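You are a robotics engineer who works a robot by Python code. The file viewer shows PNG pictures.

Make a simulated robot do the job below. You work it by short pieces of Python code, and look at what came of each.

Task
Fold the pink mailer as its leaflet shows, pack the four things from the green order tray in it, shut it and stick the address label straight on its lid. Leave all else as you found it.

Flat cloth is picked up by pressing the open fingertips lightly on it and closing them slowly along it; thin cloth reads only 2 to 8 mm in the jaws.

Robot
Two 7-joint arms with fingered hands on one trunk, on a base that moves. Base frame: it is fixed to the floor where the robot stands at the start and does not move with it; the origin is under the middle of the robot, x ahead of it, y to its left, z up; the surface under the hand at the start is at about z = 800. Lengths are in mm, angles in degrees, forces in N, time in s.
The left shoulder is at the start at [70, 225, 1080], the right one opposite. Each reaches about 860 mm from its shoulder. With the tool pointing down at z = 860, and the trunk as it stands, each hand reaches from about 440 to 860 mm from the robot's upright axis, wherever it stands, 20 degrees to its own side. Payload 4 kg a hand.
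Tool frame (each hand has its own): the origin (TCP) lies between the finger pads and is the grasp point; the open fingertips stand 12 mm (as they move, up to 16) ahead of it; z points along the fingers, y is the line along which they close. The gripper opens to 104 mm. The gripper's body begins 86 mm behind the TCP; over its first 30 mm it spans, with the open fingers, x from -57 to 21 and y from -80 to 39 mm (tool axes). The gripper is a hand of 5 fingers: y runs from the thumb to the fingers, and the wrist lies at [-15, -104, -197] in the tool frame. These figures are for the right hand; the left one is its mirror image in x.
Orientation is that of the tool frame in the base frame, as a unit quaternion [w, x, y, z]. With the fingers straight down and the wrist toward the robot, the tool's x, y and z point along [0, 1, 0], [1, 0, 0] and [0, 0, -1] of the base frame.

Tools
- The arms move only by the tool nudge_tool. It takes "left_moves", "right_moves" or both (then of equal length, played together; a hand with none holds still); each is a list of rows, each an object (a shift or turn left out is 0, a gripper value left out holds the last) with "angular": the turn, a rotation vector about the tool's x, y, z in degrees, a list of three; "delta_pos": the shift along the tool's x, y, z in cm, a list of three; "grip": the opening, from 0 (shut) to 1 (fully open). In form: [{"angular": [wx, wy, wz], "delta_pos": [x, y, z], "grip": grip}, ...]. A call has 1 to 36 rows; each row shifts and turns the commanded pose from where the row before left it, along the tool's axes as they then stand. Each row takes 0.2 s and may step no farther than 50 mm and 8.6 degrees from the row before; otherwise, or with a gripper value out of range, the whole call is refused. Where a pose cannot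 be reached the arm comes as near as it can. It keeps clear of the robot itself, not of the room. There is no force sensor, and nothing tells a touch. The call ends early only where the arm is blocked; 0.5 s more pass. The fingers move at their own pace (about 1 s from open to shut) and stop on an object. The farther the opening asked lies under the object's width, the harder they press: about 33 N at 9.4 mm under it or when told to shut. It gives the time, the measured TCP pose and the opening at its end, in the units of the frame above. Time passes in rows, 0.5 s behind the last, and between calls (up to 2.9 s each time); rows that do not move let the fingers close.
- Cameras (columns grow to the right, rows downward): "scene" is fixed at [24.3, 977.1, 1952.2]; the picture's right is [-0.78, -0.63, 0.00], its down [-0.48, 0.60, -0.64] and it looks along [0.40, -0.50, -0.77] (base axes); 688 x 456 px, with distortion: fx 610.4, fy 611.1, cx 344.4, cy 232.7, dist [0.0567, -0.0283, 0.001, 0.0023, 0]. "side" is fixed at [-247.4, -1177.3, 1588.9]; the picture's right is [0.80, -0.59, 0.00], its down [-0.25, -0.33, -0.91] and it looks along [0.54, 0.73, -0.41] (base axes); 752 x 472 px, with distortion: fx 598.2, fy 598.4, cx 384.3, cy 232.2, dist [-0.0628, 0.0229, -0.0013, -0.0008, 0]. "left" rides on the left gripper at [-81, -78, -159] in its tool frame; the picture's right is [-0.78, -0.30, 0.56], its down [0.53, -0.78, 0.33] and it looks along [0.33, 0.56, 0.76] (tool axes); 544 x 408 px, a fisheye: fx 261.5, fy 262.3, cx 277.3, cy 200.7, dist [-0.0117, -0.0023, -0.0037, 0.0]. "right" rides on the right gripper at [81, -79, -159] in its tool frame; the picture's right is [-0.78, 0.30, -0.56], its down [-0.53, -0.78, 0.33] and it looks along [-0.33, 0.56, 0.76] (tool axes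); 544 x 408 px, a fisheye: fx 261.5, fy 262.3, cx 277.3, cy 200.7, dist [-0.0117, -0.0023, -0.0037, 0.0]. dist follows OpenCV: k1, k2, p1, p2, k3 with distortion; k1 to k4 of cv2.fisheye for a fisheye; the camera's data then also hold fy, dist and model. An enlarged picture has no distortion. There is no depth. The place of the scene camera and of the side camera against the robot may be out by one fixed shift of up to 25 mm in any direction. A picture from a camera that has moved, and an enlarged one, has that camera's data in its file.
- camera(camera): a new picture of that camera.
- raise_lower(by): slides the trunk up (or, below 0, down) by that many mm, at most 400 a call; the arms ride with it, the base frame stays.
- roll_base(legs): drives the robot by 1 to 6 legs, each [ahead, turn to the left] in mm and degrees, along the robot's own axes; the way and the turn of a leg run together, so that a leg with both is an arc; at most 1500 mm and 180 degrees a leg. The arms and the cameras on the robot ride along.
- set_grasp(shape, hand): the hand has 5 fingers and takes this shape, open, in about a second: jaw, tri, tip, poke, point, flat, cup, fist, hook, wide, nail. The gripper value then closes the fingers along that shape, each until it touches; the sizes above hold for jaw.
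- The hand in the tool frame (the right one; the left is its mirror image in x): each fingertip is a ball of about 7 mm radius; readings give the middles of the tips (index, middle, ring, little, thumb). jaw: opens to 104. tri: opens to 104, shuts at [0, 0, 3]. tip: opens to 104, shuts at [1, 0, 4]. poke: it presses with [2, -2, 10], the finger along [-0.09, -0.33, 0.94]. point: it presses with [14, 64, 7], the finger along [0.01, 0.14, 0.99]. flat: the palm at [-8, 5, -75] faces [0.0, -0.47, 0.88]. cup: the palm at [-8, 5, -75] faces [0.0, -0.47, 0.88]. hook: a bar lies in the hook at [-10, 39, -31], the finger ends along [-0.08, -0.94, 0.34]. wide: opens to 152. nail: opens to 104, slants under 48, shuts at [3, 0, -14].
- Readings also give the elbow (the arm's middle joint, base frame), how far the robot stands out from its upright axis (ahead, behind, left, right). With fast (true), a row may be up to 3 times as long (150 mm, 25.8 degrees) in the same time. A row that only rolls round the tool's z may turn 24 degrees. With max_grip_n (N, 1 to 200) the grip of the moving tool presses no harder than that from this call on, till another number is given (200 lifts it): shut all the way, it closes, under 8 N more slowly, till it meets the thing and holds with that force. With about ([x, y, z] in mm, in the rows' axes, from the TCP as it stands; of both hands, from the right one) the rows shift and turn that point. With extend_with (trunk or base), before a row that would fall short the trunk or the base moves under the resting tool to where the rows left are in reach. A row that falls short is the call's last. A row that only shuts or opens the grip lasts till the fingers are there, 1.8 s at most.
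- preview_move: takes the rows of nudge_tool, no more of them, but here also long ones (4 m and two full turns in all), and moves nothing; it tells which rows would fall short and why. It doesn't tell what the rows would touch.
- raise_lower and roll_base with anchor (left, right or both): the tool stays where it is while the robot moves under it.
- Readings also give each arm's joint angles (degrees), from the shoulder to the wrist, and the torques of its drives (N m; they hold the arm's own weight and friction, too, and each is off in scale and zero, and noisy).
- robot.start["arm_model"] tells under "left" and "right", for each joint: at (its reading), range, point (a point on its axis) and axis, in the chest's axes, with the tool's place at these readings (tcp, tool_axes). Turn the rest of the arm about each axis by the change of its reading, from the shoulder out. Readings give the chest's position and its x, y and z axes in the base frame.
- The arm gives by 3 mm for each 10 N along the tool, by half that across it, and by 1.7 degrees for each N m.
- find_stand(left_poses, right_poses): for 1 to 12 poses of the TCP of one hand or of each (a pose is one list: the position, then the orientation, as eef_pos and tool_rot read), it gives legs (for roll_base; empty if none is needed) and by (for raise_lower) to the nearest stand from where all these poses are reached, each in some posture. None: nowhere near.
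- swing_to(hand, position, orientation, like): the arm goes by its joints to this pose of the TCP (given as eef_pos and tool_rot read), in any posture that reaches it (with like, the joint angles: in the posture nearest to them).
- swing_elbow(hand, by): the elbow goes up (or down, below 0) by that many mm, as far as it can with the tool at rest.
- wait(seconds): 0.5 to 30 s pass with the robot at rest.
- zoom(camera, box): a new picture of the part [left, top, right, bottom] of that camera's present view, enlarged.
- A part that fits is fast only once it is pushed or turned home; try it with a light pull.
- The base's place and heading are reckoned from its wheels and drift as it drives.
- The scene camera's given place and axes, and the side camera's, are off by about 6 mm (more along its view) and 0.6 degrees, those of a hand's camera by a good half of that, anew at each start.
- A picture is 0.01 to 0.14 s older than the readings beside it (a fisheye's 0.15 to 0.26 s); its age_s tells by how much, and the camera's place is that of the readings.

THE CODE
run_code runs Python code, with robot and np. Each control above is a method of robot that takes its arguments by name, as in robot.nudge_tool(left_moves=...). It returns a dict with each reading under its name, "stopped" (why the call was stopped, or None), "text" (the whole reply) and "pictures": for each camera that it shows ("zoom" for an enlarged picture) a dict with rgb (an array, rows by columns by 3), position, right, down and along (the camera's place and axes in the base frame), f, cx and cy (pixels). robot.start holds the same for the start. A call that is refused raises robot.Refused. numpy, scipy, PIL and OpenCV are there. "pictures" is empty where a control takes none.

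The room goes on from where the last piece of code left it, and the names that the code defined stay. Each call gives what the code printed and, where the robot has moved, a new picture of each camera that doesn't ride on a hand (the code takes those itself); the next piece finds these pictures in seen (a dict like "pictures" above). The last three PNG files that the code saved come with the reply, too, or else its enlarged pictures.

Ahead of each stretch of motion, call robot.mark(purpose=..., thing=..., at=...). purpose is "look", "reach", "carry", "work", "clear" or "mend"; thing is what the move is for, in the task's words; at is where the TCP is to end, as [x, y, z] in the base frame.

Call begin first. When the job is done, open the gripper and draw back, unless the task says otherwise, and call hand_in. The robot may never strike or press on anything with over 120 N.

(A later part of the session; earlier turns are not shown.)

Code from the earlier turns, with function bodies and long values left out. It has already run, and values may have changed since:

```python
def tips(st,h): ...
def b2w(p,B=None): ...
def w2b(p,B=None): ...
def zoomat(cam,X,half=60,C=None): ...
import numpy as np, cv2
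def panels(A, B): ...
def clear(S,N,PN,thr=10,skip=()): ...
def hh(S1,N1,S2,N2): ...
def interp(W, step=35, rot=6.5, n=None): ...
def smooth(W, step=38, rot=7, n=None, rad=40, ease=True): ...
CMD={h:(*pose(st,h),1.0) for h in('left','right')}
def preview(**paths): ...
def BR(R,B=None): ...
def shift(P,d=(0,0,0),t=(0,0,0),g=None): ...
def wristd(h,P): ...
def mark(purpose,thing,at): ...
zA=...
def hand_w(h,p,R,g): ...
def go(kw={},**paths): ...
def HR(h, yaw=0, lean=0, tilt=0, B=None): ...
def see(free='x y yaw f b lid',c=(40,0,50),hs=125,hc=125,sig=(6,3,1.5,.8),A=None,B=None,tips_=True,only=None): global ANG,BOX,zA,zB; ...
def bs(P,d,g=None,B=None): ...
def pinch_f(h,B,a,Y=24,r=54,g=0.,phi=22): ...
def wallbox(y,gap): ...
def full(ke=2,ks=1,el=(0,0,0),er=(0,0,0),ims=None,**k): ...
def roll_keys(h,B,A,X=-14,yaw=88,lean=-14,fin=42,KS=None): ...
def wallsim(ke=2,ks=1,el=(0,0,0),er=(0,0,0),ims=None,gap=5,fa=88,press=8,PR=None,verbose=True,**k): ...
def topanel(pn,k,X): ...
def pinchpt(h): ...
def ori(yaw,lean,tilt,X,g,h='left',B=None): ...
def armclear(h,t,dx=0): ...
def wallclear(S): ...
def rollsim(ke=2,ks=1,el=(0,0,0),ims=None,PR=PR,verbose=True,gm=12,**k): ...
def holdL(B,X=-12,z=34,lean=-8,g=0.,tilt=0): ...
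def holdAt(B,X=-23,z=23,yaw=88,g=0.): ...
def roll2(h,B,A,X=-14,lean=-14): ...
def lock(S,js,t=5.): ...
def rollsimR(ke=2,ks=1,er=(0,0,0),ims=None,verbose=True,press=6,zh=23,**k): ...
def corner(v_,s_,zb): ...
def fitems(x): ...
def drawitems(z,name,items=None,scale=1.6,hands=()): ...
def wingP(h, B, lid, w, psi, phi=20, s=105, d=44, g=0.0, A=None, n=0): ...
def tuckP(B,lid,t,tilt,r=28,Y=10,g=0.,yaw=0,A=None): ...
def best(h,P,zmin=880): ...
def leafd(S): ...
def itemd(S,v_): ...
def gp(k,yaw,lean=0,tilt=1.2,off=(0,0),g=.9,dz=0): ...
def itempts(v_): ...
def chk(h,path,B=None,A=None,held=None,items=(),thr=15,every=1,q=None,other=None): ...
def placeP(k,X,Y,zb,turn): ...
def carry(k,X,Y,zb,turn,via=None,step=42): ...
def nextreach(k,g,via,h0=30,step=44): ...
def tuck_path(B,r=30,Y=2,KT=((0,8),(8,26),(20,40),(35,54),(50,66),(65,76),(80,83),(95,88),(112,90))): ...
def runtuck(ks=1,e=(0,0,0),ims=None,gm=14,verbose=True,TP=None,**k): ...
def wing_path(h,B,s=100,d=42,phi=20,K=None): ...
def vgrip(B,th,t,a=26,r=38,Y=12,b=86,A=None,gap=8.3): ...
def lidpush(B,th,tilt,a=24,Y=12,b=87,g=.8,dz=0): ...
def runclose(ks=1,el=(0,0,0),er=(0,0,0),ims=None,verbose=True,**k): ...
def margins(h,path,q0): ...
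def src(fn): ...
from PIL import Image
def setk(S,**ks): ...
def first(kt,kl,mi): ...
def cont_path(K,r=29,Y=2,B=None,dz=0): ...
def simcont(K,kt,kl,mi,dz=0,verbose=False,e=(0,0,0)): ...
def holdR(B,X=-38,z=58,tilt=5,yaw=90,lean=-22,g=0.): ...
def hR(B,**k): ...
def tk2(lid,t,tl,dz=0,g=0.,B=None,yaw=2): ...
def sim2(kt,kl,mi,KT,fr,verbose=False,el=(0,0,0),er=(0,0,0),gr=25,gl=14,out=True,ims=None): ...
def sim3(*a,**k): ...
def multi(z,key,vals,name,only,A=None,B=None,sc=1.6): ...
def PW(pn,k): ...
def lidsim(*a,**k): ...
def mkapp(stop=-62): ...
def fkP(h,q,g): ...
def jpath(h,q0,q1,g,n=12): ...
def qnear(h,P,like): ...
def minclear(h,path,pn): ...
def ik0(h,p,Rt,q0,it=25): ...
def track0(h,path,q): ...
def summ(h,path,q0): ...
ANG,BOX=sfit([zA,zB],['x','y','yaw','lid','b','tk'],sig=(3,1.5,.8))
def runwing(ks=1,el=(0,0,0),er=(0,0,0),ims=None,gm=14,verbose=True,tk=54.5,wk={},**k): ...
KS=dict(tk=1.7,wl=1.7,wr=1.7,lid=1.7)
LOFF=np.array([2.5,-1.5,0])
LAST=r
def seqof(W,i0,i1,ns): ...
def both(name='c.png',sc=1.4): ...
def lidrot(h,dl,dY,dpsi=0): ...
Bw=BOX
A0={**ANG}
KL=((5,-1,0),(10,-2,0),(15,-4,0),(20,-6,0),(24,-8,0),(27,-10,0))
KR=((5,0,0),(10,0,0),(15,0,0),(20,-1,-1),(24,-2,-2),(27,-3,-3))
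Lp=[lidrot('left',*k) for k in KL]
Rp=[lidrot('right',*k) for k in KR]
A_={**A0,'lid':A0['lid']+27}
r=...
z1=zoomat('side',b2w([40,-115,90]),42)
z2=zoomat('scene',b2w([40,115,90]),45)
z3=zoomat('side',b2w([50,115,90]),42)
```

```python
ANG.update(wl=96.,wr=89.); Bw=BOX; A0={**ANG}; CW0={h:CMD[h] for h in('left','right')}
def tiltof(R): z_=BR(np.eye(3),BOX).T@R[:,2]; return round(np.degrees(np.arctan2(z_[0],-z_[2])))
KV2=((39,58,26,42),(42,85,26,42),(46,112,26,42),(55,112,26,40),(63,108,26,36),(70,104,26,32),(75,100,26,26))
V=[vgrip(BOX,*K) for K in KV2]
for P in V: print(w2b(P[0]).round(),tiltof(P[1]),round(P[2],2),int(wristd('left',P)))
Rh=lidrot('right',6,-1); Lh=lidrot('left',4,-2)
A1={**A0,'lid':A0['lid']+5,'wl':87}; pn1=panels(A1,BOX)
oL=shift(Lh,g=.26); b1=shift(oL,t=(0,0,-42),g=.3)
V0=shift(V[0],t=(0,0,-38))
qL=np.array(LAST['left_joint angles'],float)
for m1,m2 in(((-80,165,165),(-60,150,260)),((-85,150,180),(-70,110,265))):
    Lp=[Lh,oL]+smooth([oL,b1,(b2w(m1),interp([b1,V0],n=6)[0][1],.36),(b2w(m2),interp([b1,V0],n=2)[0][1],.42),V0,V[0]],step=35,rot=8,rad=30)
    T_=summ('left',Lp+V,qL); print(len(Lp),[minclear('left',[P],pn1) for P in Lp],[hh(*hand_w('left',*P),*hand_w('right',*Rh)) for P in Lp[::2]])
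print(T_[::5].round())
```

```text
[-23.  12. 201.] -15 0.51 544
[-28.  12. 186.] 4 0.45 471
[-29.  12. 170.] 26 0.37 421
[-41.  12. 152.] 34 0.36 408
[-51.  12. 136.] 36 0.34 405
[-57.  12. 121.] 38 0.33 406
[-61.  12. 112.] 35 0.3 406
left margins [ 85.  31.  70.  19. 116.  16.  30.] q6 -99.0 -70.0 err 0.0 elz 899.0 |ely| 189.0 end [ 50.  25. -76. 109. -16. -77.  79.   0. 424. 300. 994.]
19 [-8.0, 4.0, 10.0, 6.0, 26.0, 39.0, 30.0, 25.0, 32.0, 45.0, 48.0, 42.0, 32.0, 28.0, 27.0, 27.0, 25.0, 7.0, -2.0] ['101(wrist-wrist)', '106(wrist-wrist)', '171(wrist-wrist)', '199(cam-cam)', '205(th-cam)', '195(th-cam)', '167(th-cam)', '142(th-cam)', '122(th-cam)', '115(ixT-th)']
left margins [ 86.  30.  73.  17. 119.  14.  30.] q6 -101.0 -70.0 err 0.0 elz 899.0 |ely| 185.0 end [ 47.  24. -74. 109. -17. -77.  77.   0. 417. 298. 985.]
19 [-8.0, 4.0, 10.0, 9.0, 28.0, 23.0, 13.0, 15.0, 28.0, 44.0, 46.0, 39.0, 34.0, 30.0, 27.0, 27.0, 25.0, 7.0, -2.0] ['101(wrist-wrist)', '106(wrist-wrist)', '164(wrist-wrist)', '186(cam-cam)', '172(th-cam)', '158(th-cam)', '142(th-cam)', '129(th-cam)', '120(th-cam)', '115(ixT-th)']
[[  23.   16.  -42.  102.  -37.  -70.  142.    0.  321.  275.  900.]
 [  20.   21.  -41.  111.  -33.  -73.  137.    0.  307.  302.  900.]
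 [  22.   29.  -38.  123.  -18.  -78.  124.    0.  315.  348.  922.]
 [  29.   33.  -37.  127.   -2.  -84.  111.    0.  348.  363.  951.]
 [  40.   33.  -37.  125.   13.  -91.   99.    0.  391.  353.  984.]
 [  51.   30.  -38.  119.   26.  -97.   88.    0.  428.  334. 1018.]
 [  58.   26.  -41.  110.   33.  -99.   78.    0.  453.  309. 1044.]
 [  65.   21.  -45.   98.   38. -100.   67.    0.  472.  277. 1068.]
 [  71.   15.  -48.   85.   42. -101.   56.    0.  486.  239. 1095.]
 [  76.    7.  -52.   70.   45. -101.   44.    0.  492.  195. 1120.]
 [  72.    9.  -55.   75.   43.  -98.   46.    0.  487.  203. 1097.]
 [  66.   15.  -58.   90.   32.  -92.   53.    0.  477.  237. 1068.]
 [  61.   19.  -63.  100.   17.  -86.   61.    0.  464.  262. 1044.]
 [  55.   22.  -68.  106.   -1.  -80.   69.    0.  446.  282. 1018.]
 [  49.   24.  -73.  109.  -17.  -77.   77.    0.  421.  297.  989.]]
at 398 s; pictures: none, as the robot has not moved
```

```python
oL=shift(Lh,g=.27); b1=bs(oL,(-55,8,14),g=.32)
V0=shift(shift(V[0],LOFF),t=(0,0,-34))
m1,m2=(-88,168,170),(-62,150,262)
Lp=[lidrot('left',2,-1),Lh,oL,oL]+smooth([oL,b1,(b2w(m1),interp([b1,V0],n=6)[0][1],.36),(b2w(m2),interp([b1,V0],n=2)[0][1],.42),V0],step=35,rot=8,rad=30)
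Rp=[lidrot('right',2,0),lidrot('right',4,0),Rh]
print([minclear('left',[P],pn1) for P in Lp]); summ('left',Lp,qL)
r=preview(left=Lp,right=Rp)
if 'every row is in reach' in r['text']:
    mark('reach','pink mailer lid and tuck flap',V0[0])
    r=go(left=Lp,right=Rp,kw=dict(max_grip_n=13))
    see(free='x y yaw b lid',c=(0,0,140),hs=120,hc=130,A=dict(lid=42,wl=87,wr=89))
    both()
```

```text
[-8.0, -8.0, 5.0, 5.0, 7.0, 14.0, 29.0, 42.0, 39.0, 31.0, 31.0, 41.0, 50.0, 47.0, 38.0, 30.0, 26.0, 25.0, 26.0, 28.0, 29.0]
left margins [ 84.  29.  92.  17. 116.  16.  30.] q6 -99.0 -70.0 err 0.0 elz 896.0 |ely| 179.0 end [  78.    6.  -55.   66.   48.  -99.   43.    0.  494.  187. 1133.]
every row is in reach
t 403.6 rows 21 chest [67.9, 8.7, 1190.9]
left at [ 700.3  -74.2 1033.9] err [ 0.7 -0.2 -1.4] rot err [ 0.2 -0.4  0.1] open 51.3 q [ 79.   7. -58.  67.  50. -98.  45.] elbow [ 498.  195. 1142.]
right at [ 674.1 -201.8  928.3] err [-1.6 -2.4  4.3] rot err [-0.  -0.4 -0.5] open 0.6 q [ 21.  13. -40. 103. -40. -70. 140.] elbow [ 216. -308.  893.]
{'x': 703.5, 'y': -81.9, 'yaw': -8.6, 'b': 85.4, 'lid': 45.0} inl 0.45 outside 18
at 404 s; pictures: scene, side, a.png, b.png, c.png
```

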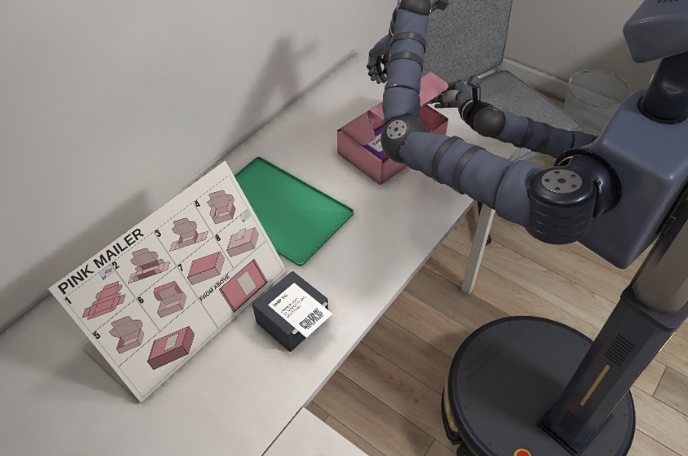

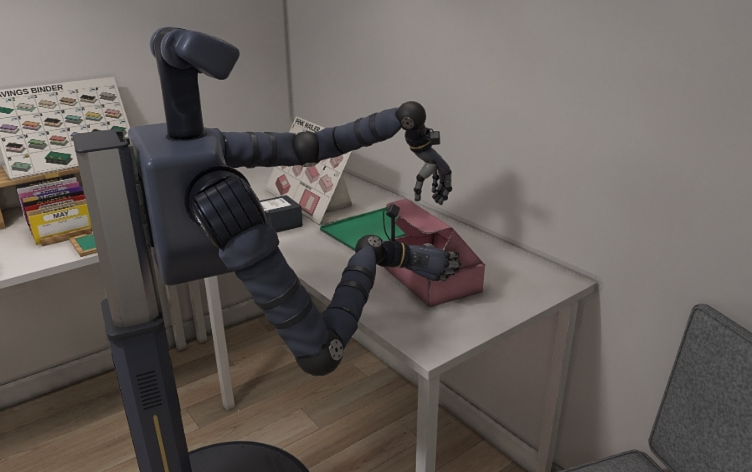

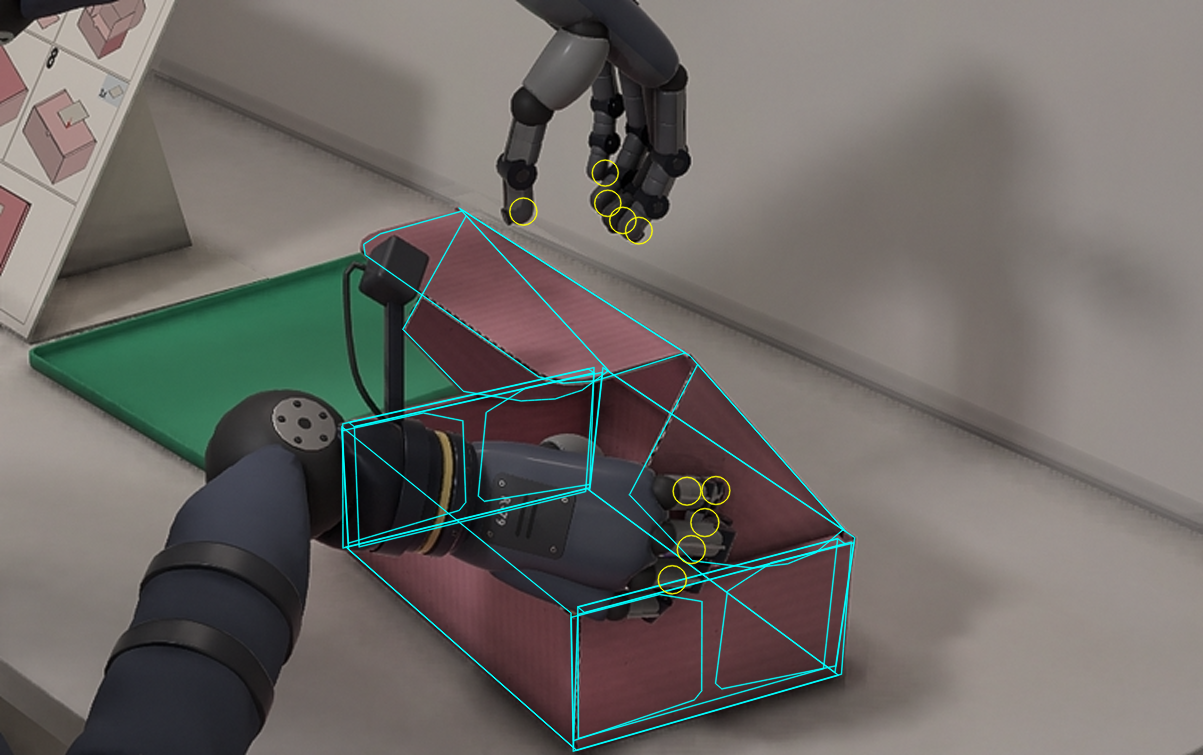

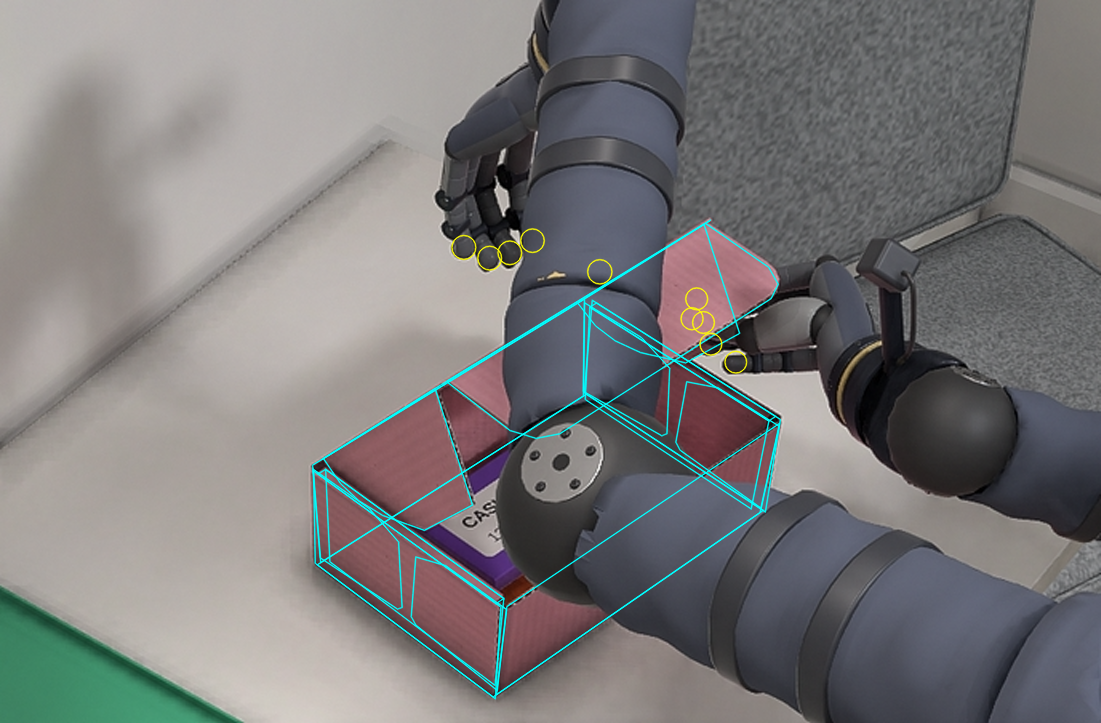

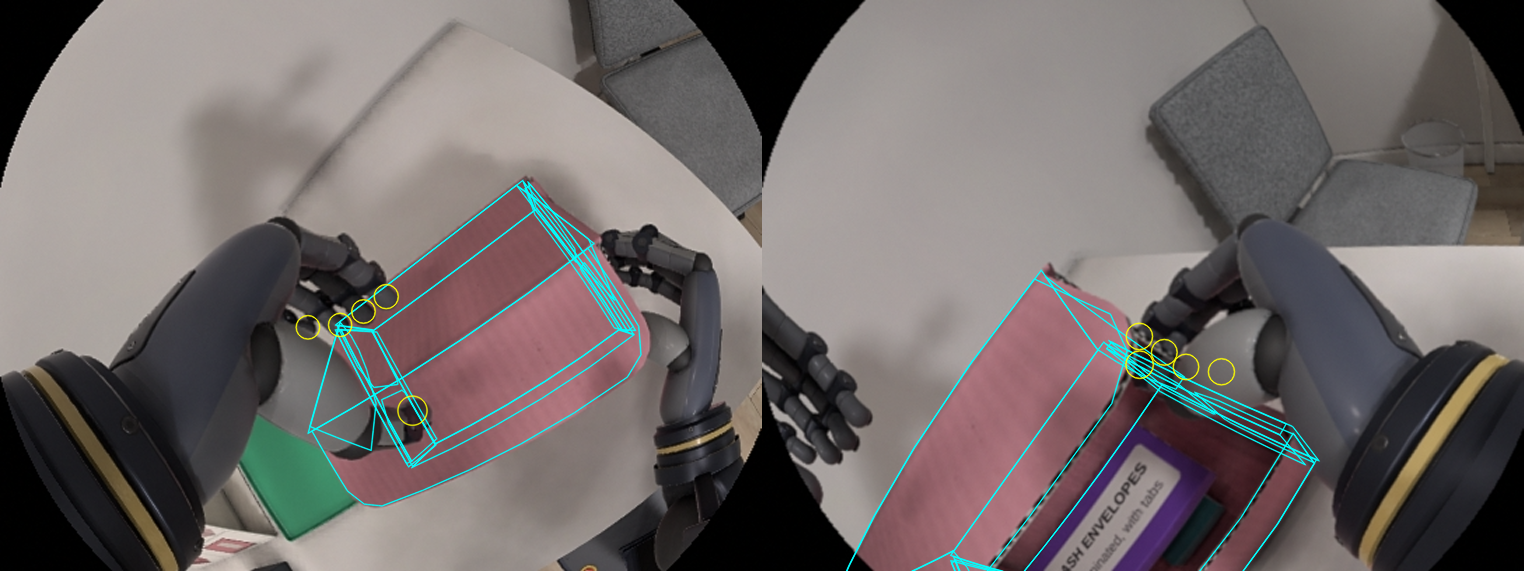

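```python
ANG.update(wl=87.,wr=89.); Bv=BOX
KV2=((41,58,26,42),(43,85,26,42),(46,112,26,42),(55,112,26,40),(63,108,26,36),(70,104,26,32),(75,100,26,26))
def simV(KV_,ks=1.7,kl=None,mi=.05,e=(0,0,0),bmax=86,verbose=True,push=((79,22),(85,14),(91,10))):
    global KS
    KS=dict(tk=ks,wl=ks,wr=ks,lid=kl or ks); V=[vgrip(Bv,*K) for K in KV_]
    S=lidsim(dict(left=shift(V[0],t=(0,0,-3))),mi=mi,B=Bv,err=dict(left=e),mx={'tk':102,'wl':100,'wr':92,'lid':45},ang={'tk':54.5,'lid':45,'b':85.4,'wl':88,'wr':88}); S.gmax['left']=13
    S.m.jnt_range[S.jid[S.J.index('b')]]=np.radians([85,bmax])
    S.run(left=[V[0]]*3); 
    if verbose: print('on',S.line('b lid tk wl wr'))
    for i,P in enumerate(V[1:]):
        S.run(left=interp([S.cmd['left'],P],n=2)); l=S.line('b lid tk wl wr')
        if verbose or i==len(V)-2: print('V',i+1,l)
    for th,tl in push:
        S.run(left=interp([S.cmd['left'],lidpush(Bv,th,tl,b=86)],n=2)); l=S.line('b lid tk wl wr')
        if verbose: print('P',th,l)
    S.run(left=interp([S.cmd['left'],shift(S.cmd['left'],(0,0,40))],n=4)); S.run(left=[S.cmd['left']]*4); print('off',S.line('b lid tk wl wr')[:70]); KS={}
    return S
S_=simV(KV2); S_=simV(KV2,ks=2.2,kl=1.6,verbose=False); S_=simV(KV2,e=(-3,0,2),verbose=False); S_=simV(KV2,e=(3,0,-2),bmax=91,verbose=False)
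```

```text
on b 86 lid 45 tk 55 wl 87 wr 87 | B [704 -82   0] y-8.6 t[0 0] | L.ixT>lid 2.6 L.thT>tk 1.5
V 1 b 87 lid 45 tk 82 wl 87 wr 87 | B [704 -82   0] y-8.6 t[0 0] | L.thT>tk 5.0 L.ixT>lid 1.6
V 2 b 86 lid 49 tk 105 wl 87 wr 87 | B [704 -82   0] y-8.6 t[0 0] | L.thT>tk 8.1 L.ixT>lid 1.5 L.mdT>lid 0.5
V 3 b 86 lid 58 tk 105 wl 88 wr 88 | B [704 -82   0] y-8.6 t[0 0] | L.thT>tk 8.0 L.ixT>lid 4.7 L.mdT>lid 3.4
V 4 b 86 lid 66 tk 101 wl 89 wr 89 | B [704 -82   0] y-8.6 t[0 0] | L.thT>tk 6.5 L.ixT>lid 5.2 L.mdT>lid 3.9
V 5 b 86 lid 73 tk 97 wl 90 wr 89 | B [704 -82   0] y-8.6 t[0 0] | L.thT>tk 6.6 L.ixT>lid 5.1 L.mdT>lid 3.8
V 6 b 86 lid 77 tk 94 wl 90 wr 90 | B [704 -82   0] y-8.6 t[0 0] | L.thT>tk 6.8 L.ixT>lid 5.2 L.mdT>lid 4.0
P 79 b 88 lid 81 tk 93 wl 90 wr 90 | B [704 -82   4] y-8.6 t[-3  0] | L.thT>tk 1.0 L.ixT>lid 4.3 L.mdT>lid 3.4
P 85 b 89 lid 85 tk 92 wl 90 wr 90 | B [704 -82   0] y-8.6 t[0 0] | L.ixT>lid 3.6 L.mdT>lid 4.0
P 91 b 89 lid 90 tk 89 wl 90 wr 90 | B [704 -82   0] y-8.6 t[0 0] | L.ixT>lid 2.4 L.mdT>lid 4.7
off b 88 lid 91 tk 88 wl 90 wr 89 | B [704 -82   0] y-8.6 t[0 0] | L.ixT>l
V 6 b 85 lid 78 tk 92 wl 90 wr 89 | B [705 -82   0] y-8.7 t[0 0] | L.thT>tk 3.2 L.ixT>lid 5.5 L.mdT>lid 4.2
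off b 87 lid 92 tk 87 wl 89 wr 87 | B [705 -82   0] y-8.7 t[0 0] | L.ixT>l
V 6 b 87 lid 77 tk 94 wl 90 wr 90 | B [704 -82   0] y-8.6 t[0 0] | L.ixT>lid 4.6 L.mdT>lid 3.5
off b 88 lid 90 tk 89 wl 90 wr 89 | B [703 -82   0] y-8.6 t[0 0] | L.ixT>l
V 6 b 86 lid 79 tk 93 wl 90 wr 90 | B [710 -83   0] y-8.8 t[0 0] | L.ixT>lid 4.5 L.mdT>lid 3.4
off b 90 lid 90 tk 90 wl 90 wr 89 | B [710 -83   0] y-8.8 t[0 0] | L.mdT>l
at 404 s; pictures: none, as the robot has not moved
```

```python
V=[shift(vgrip(Bv,*K),LOFF) for K in KV2]
A2={**ANG,'lid':45.5,'tk':58}; pn2=panels(A2,Bv)
Lp=interp([CMD['left'],shift(V[0],t=(0,0,-12))],n=2)+[shift(V[0],t=(0,0,-4)),V[0],V[0]]
H0=CMD['right']; oR=shift(H0,(0,0,3),g=.27); b1=bs(oR,(-55,-8,6),g=.32); park=(b2w((-105,-235,165)),b1[1],.36)
Rr=[oR,oR]+smooth([oR,b1,park],step=32,rad=30)
print([minclear('right',[P],pn2) for P in Rr]); print(clear(*hand_w('right',*Rr[3]),pn2,15)); summ('right',Rr,np.array(LAST['right_joint angles'],float))
print([hh(*hand_w('left',*P),*hand_w('right',*park)) for P in V],hh(*hand_w('left',*V[0]),*hand_w('right',*H0)))
summ('left',[CMD['left']]+Lp+V+[lidpush(Bv,th,tl,b=86) for th,tl in((79,22),(85,14),(91,10))],np.array(LAST['left_joint angles'],float))
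r=preview(left=Lp+[V[0]]*len(Rr),right=[H0]*len(Lp)+Rr)
```

```text
[6.0, 6.0, 6.0, 5.0, 17.0, 35.0, 58.0, 82.0, 97.0, 103.0]
['wr:thT 5']
right margins [ 71.  36. 106.  14. 123.  40.  32.] q6 -75.0 -70.0 err 0.0 elz 886.0 |ely| 315.0 end [   5.   34.  -29.  130.  -29.  -73.  137.    0.  117. -407.  916.]
['195(cam-cam)', '140(cam-cam)', '106(cam-cam)', '105(cam-cam)', '100(cam-wrist)', '96(cam-wrist)', '96(cam-wrist)'] 107(cam-cam)
left margins [ 91.  30.  65.  32. 114.  17.  87.] q6 -98.0 -83.0 err 0.0 elz 1010.0 |ely| 185.0 end [  55.   22.  -74.  108.   13.  -89.   75.    0.  445.  286. 1016.]
every row is in reach
at 404 s; pictures: scene, side
```

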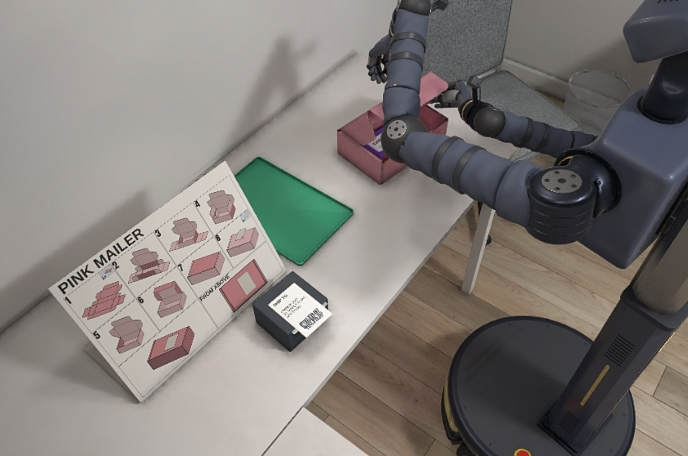

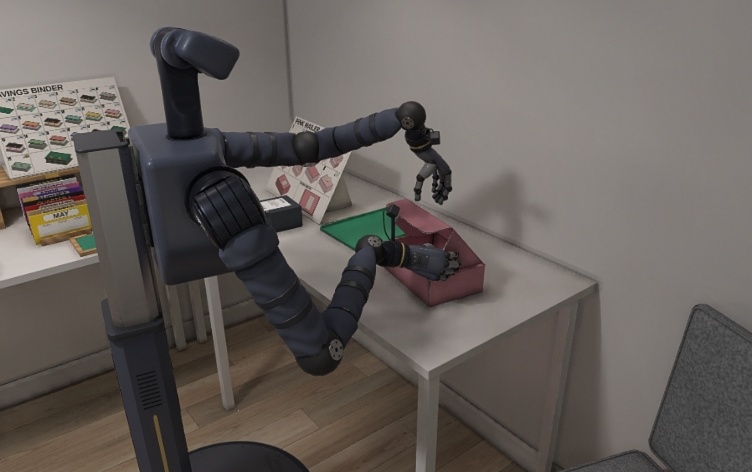

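```python
park=(b2w((-90,-255,165)),HR('right',-50,70,0,Bv),.36)
Rr=[oR,oR]+smooth([oR,b1,park],step=32,rad=30)
print([minclear('right',[P],pn2) for P in Rr]); summ('right',Rr,np.array(LAST['right_joint angles'],float))
mark('work','pink mailer lid and tuck flap',V[0][0])
r=go(left=Lp,kw=dict(max_grip_n=13))
see(free='x y yaw b lid tk',c=(0,0,140),hs=100,hc=110,A=dict(tk=57))
both()
pn=panels(ANG,BOX); T5=tips(LAST,'left')-LOFF; print(topanel(pn,'tk',T5[4]).round(1),[topanel(pn,'lid',t).round(1) for t in T5[:3]])
```

```text
[6.0, 6.0, 6.0, 5.0, 20.0, 41.0, 68.0, 96.0, 115.0, 122.0]
right margins [ 70.  36. 106.  18. 123.  41.  32.] q6 -74.0 -47.0 err 0.0 elz 887.0 |ely| 315.0 end [   4.   54.  -24.  126.   -9.  -47.  140.    0.   93. -487.  990.]
t 404.7 rows 5 chest [67.8, 8.6, 1190.9]
left at [681.2 -67.  997.2] err [-0.2  0.5 -1.4] rot err [-0.1 -0.6  0.2] open 51.7 q [ 74.  11. -60.  77.  46. -97.  52.] elbow [ 491.  214. 1109.]
right at [ 673.4 -201.1  925.2] err [-2.3 -1.7  1.2] rot err [-0.  -0.4 -0.5] open 0.5 q [ 21.  13. -40. 103. -40. -70. 140.] elbow [ 216. -308.  893.]
{'x': 703.3, 'y': -82.2, 'yaw': -8.5, 'b': 85.4, 'lid': 45.7, 'tk': 56.1} inl 0.40 outside 1
[362.1  13.8  -6.1] [array([293.2,   6.1,  -6.4]), array([292.4,  23.8,  -6.3]), array([295.6,  40.1,  -8.7])]
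at 405 s; pictures: scene, side, a.png, b.png, c.png
```

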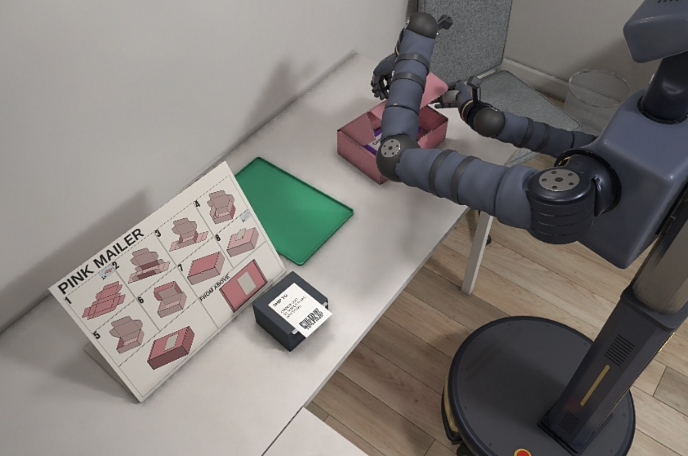

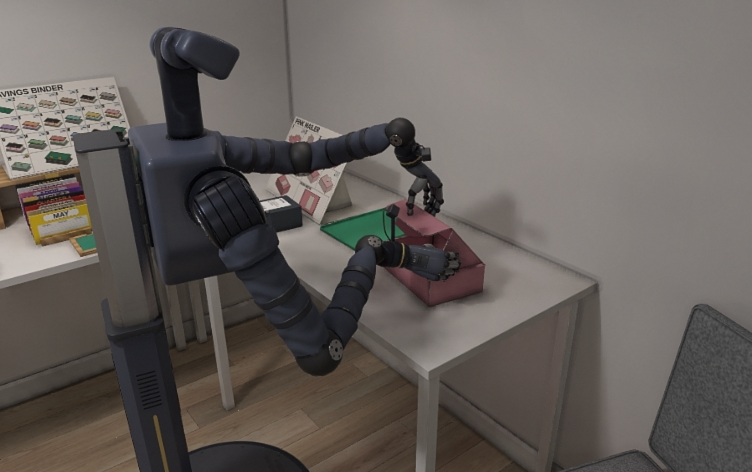

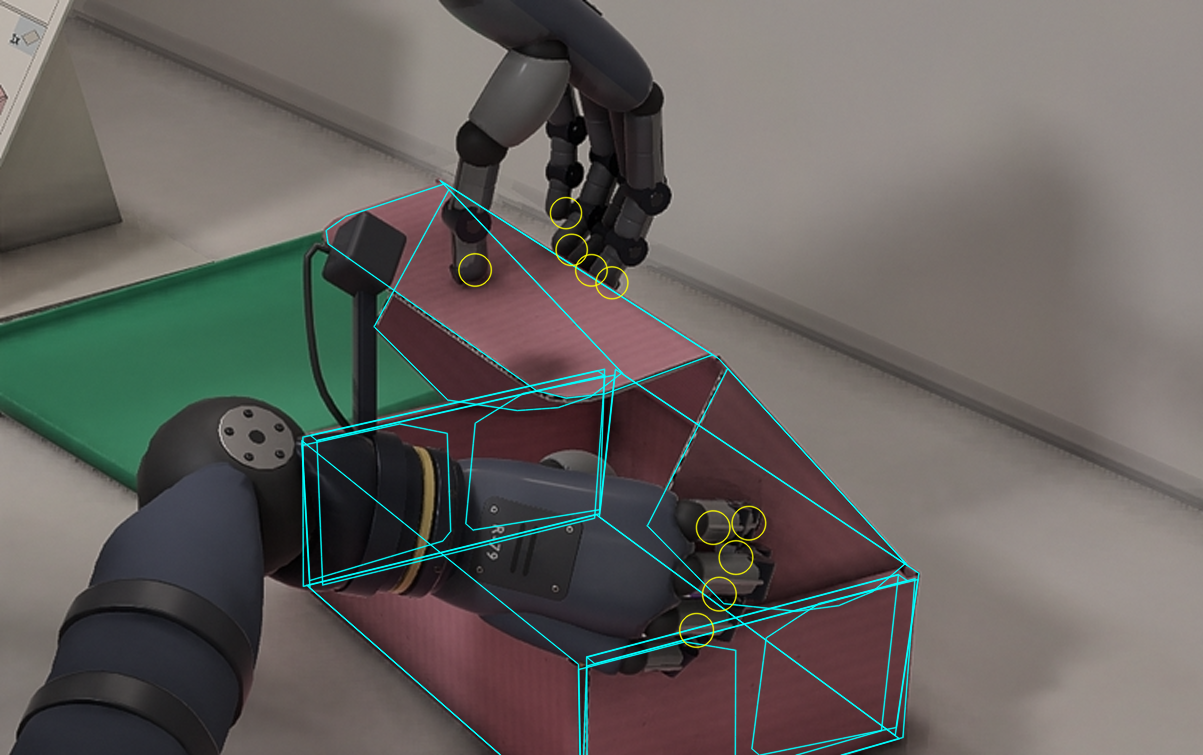

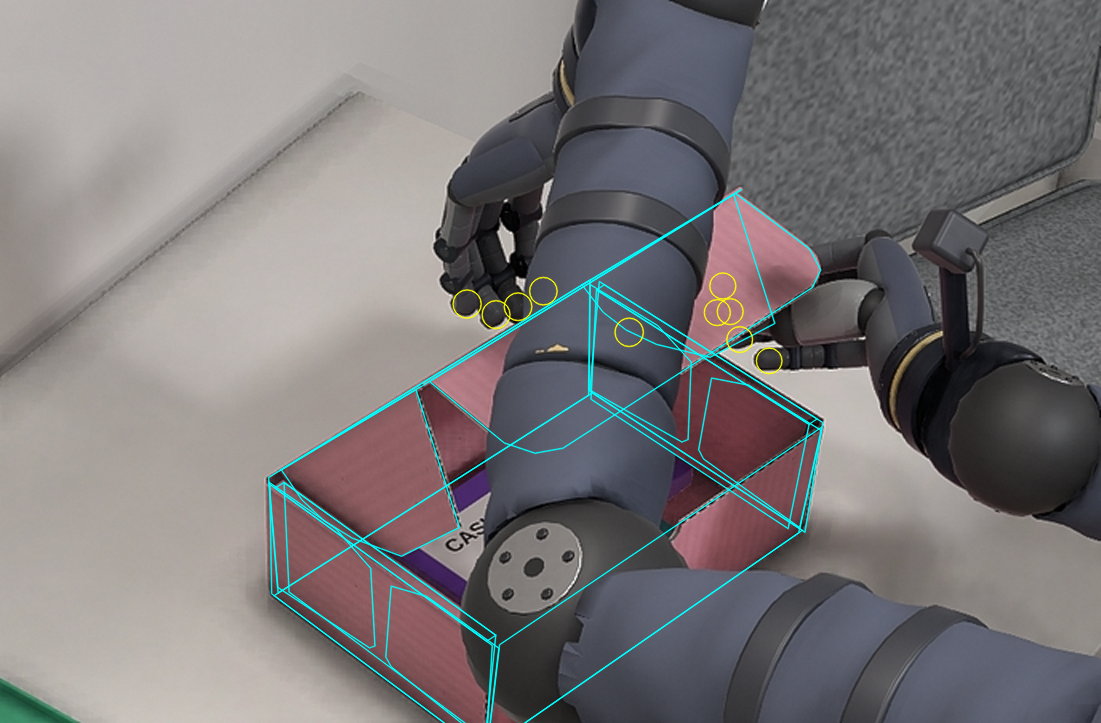

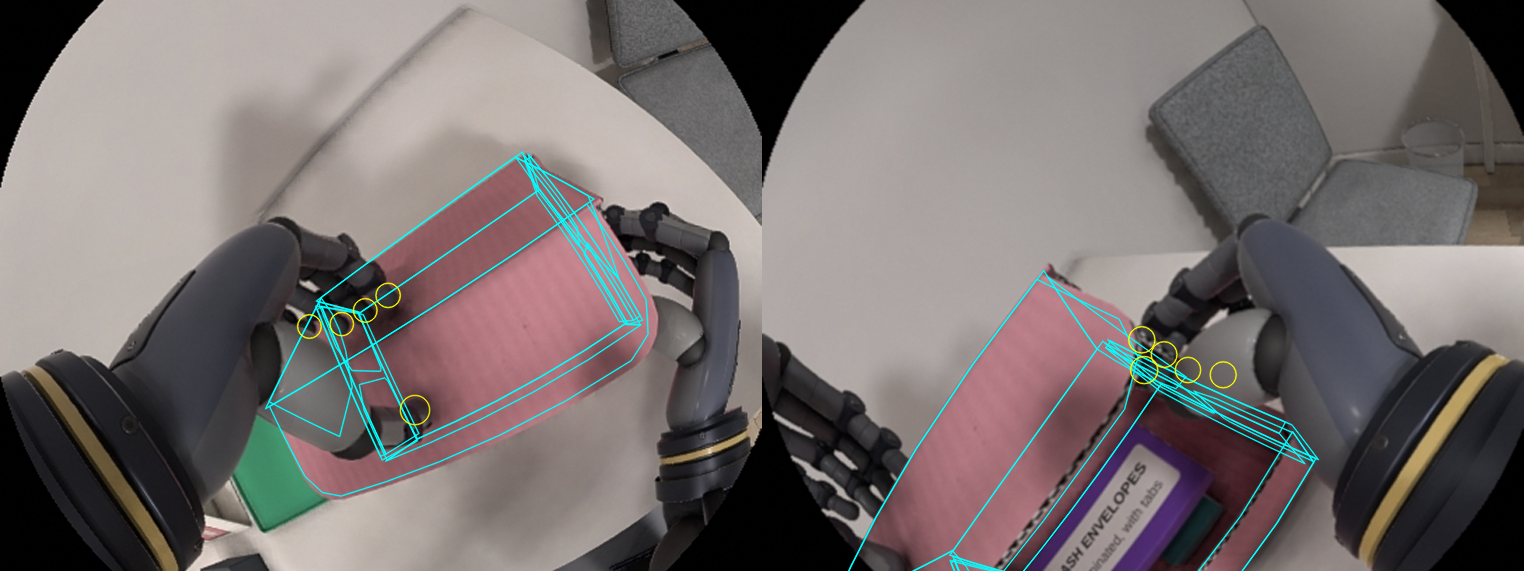

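```python
oR=shift(H0,(-1.5,-1,2),g=.27); b1=bs(oR,(-55,-7,6),g=.32)
Rr=[oR]+smooth([oR,b1,park],step=32,rad=30)
Rr=[shift(H0,g=.27),oR]+Rr[1:]
r=preview(right=Rr)
if 'every row is in reach' in r['text']:
    mark('clear','pink mailer right lid wing',park[0])
    r=go(right=Rr,kw=dict(max_grip_n=13))
    see(free='x y yaw b lid tk',c=(0,0,140),hs=100,hc=110)
    both()
```

```text
every row is in reach
t 408.2 rows 10 chest [68.3, 7.8, 1190.9]
left at [681.7 -67.2 997.1] err [ 0.3  0.3 -1.5] rot err [-0.1 -0.6  0.2] open 51.7 q [ 74.  11. -61.  77.  47. -97.  53.] elbow [ 490.  219. 1112.]
right at [ 577.4 -321.8  965.7] err [ 1.1 -1.3 -0.7] rot err [ 0.1 -0.4  0.2] open 37.6 q [  4.  53. -24. 126.  -9. -46. 140.] elbow [  94. -485.  992.]
{'x': 703.4, 'y': -82.0, 'yaw': -8.3, 'b': 85.6, 'lid': 45.3, 'tk': 57.5} inl 0.39 outside 0
at 408 s; pictures: scene, side, a.png, b.png, c.png
```

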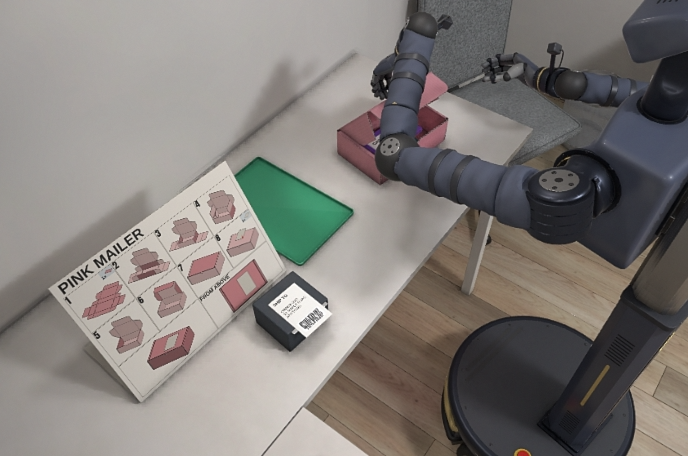

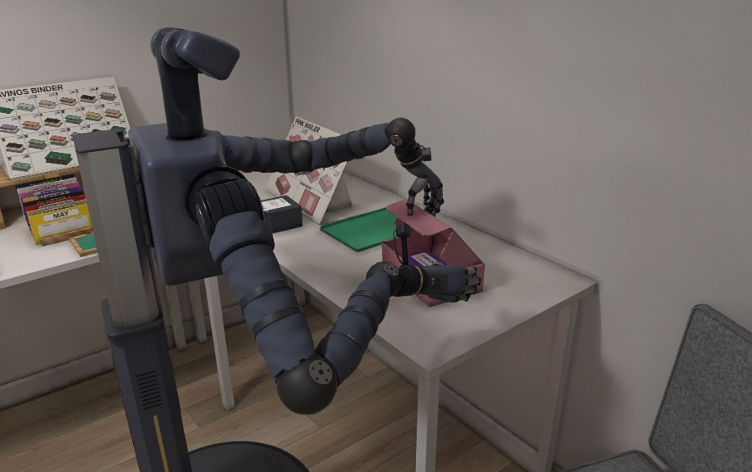

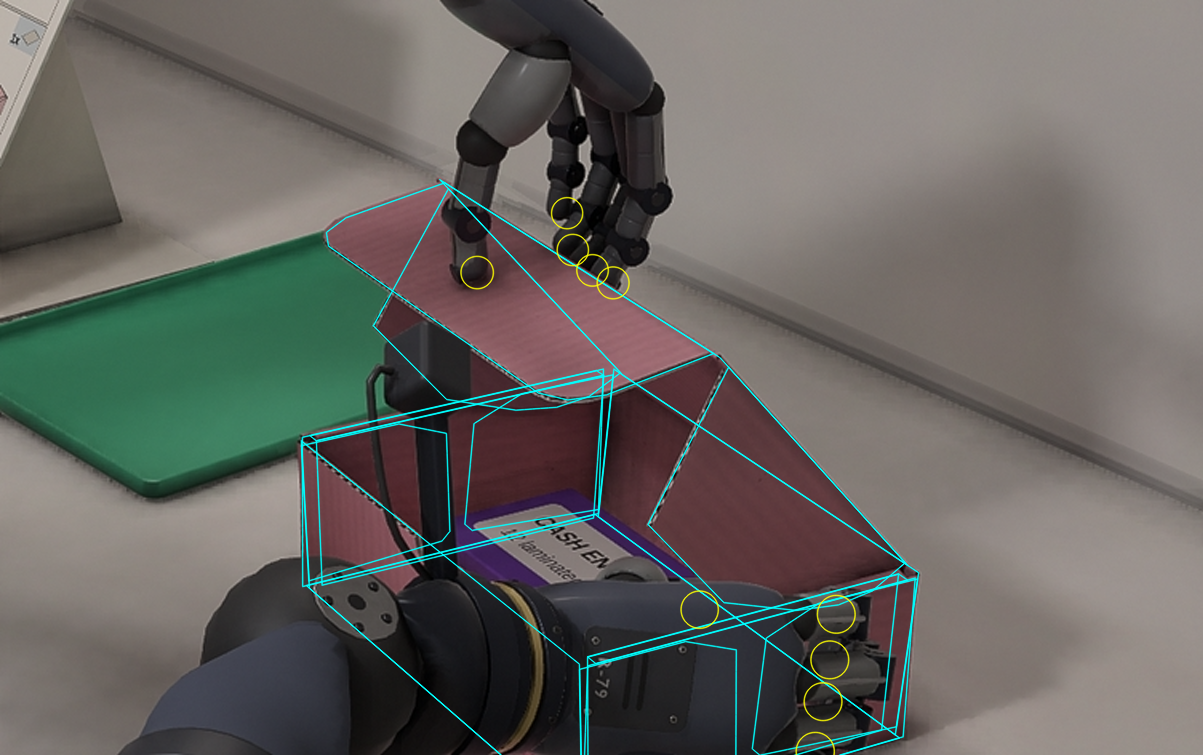

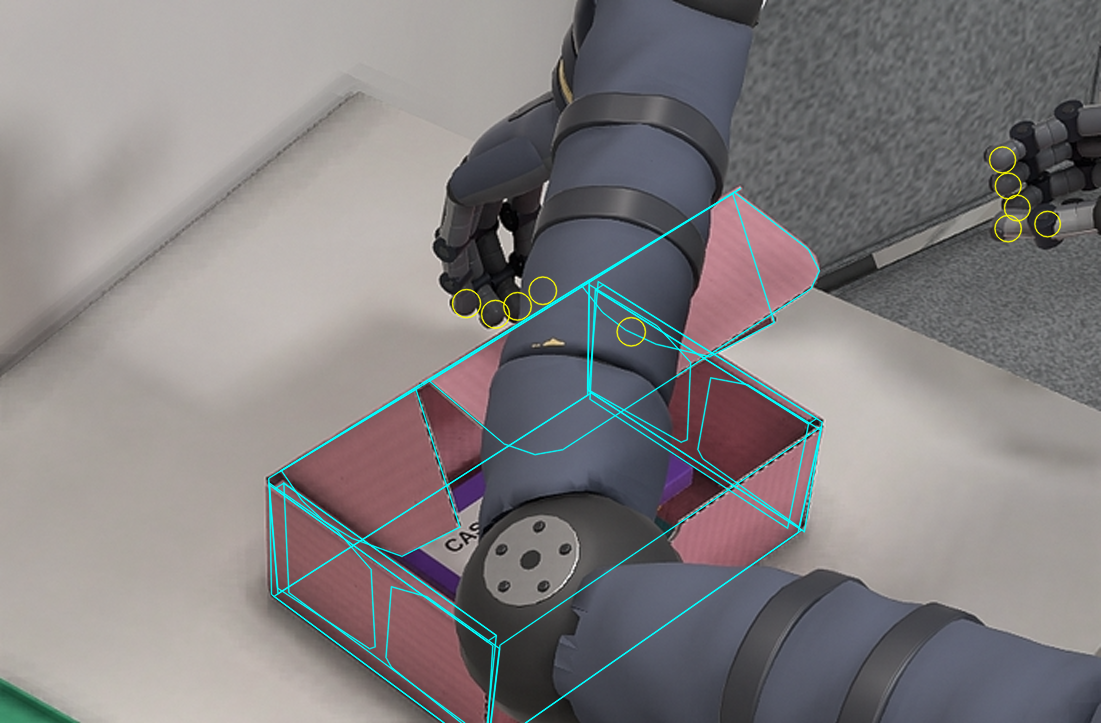

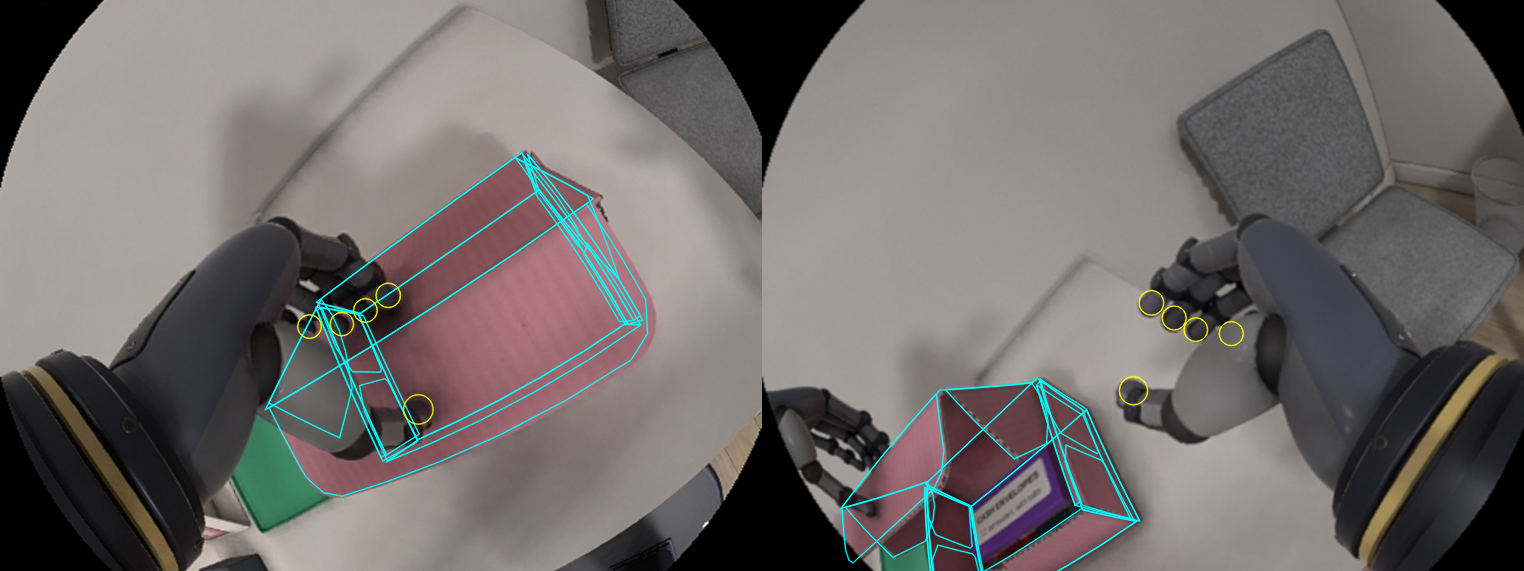

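```python
def quant(path,g0,dg=.032):
    out=[]; g=g0
    for i,P in enumerate(path):
        if abs(P[2]-g)>=dg*.7: g=g+np.sign(P[2]-g)*max(dg,abs(P[2]-g))
        out.append((P[0],P[1],float(g)))
    return out
Bv=BOX
keys=[(41.5,67),(42,76),(43,85),(44,94),(45,103),(46,112)]
Lp=quant([shift(vgrip(Bv,th,t,26,42),LOFF) for th,t in keys],CMD['left'][2]); print([round(P[2],3) for P in Lp],CMD['left'][2])
r=preview(left=Lp)
if 'every row is in reach' in r['text']:
    mark('work','pink mailer tuck flap',Lp[-1][0])
    r=go(left=Lp,kw=dict(max_grip_n=15))
    see(free='x y yaw b lid',c=(0,0,120),hs=100,hc=110,A=dict(lid=50,tk=105))
    multi(zA,'tk',(90,100,110),'b.png',['tk']); both()
    pn=panels(ANG,BOX); T5=tips(LAST,'left')-LOFF; print(topanel(pn,'tk',T5[4]).round(1),[topanel(pn,'lid',t).round(1) for t in T5[:3]])
```

```text
[0.509, 0.477, 0.477, 0.43, 0.398, 0.366] 0.5092892348177895
every row is in reach
t 410.0 rows 6 chest [66.3, 9.4, 1188.1]
left at [678.8 -67.3 971. ] err [-0.3  0.2 -0.2] rot err [-0.2 -0.3 -0.1] open 40.8 q [ 63.  22. -75. 105.   5. -84.  76.] elbow [ 463.  279. 1051.]
right at [ 575.8 -321.7  966.7] err [-0.5 -1.2  0.3] rot err [ 0.  -0.2  0. ] open 37.6 q [  4.  53. -24. 126.  -9. -46. 140.] elbow [  94. -488.  987.]
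{'x': 709.7, 'y': -82.5, 'yaw': -8.0, 'b': 85.9, 'lid': 50.7} inl 0.32 outside 0
[362.4  12.2  -9.3] [array([298.2,   6.3,  -5.1]), array([296.9,  22.7,  -5.5]), array([300.5,  39. ,  -5.7])]
at 410 s; pictures: scene, side, a.png, b.png, c.png
```

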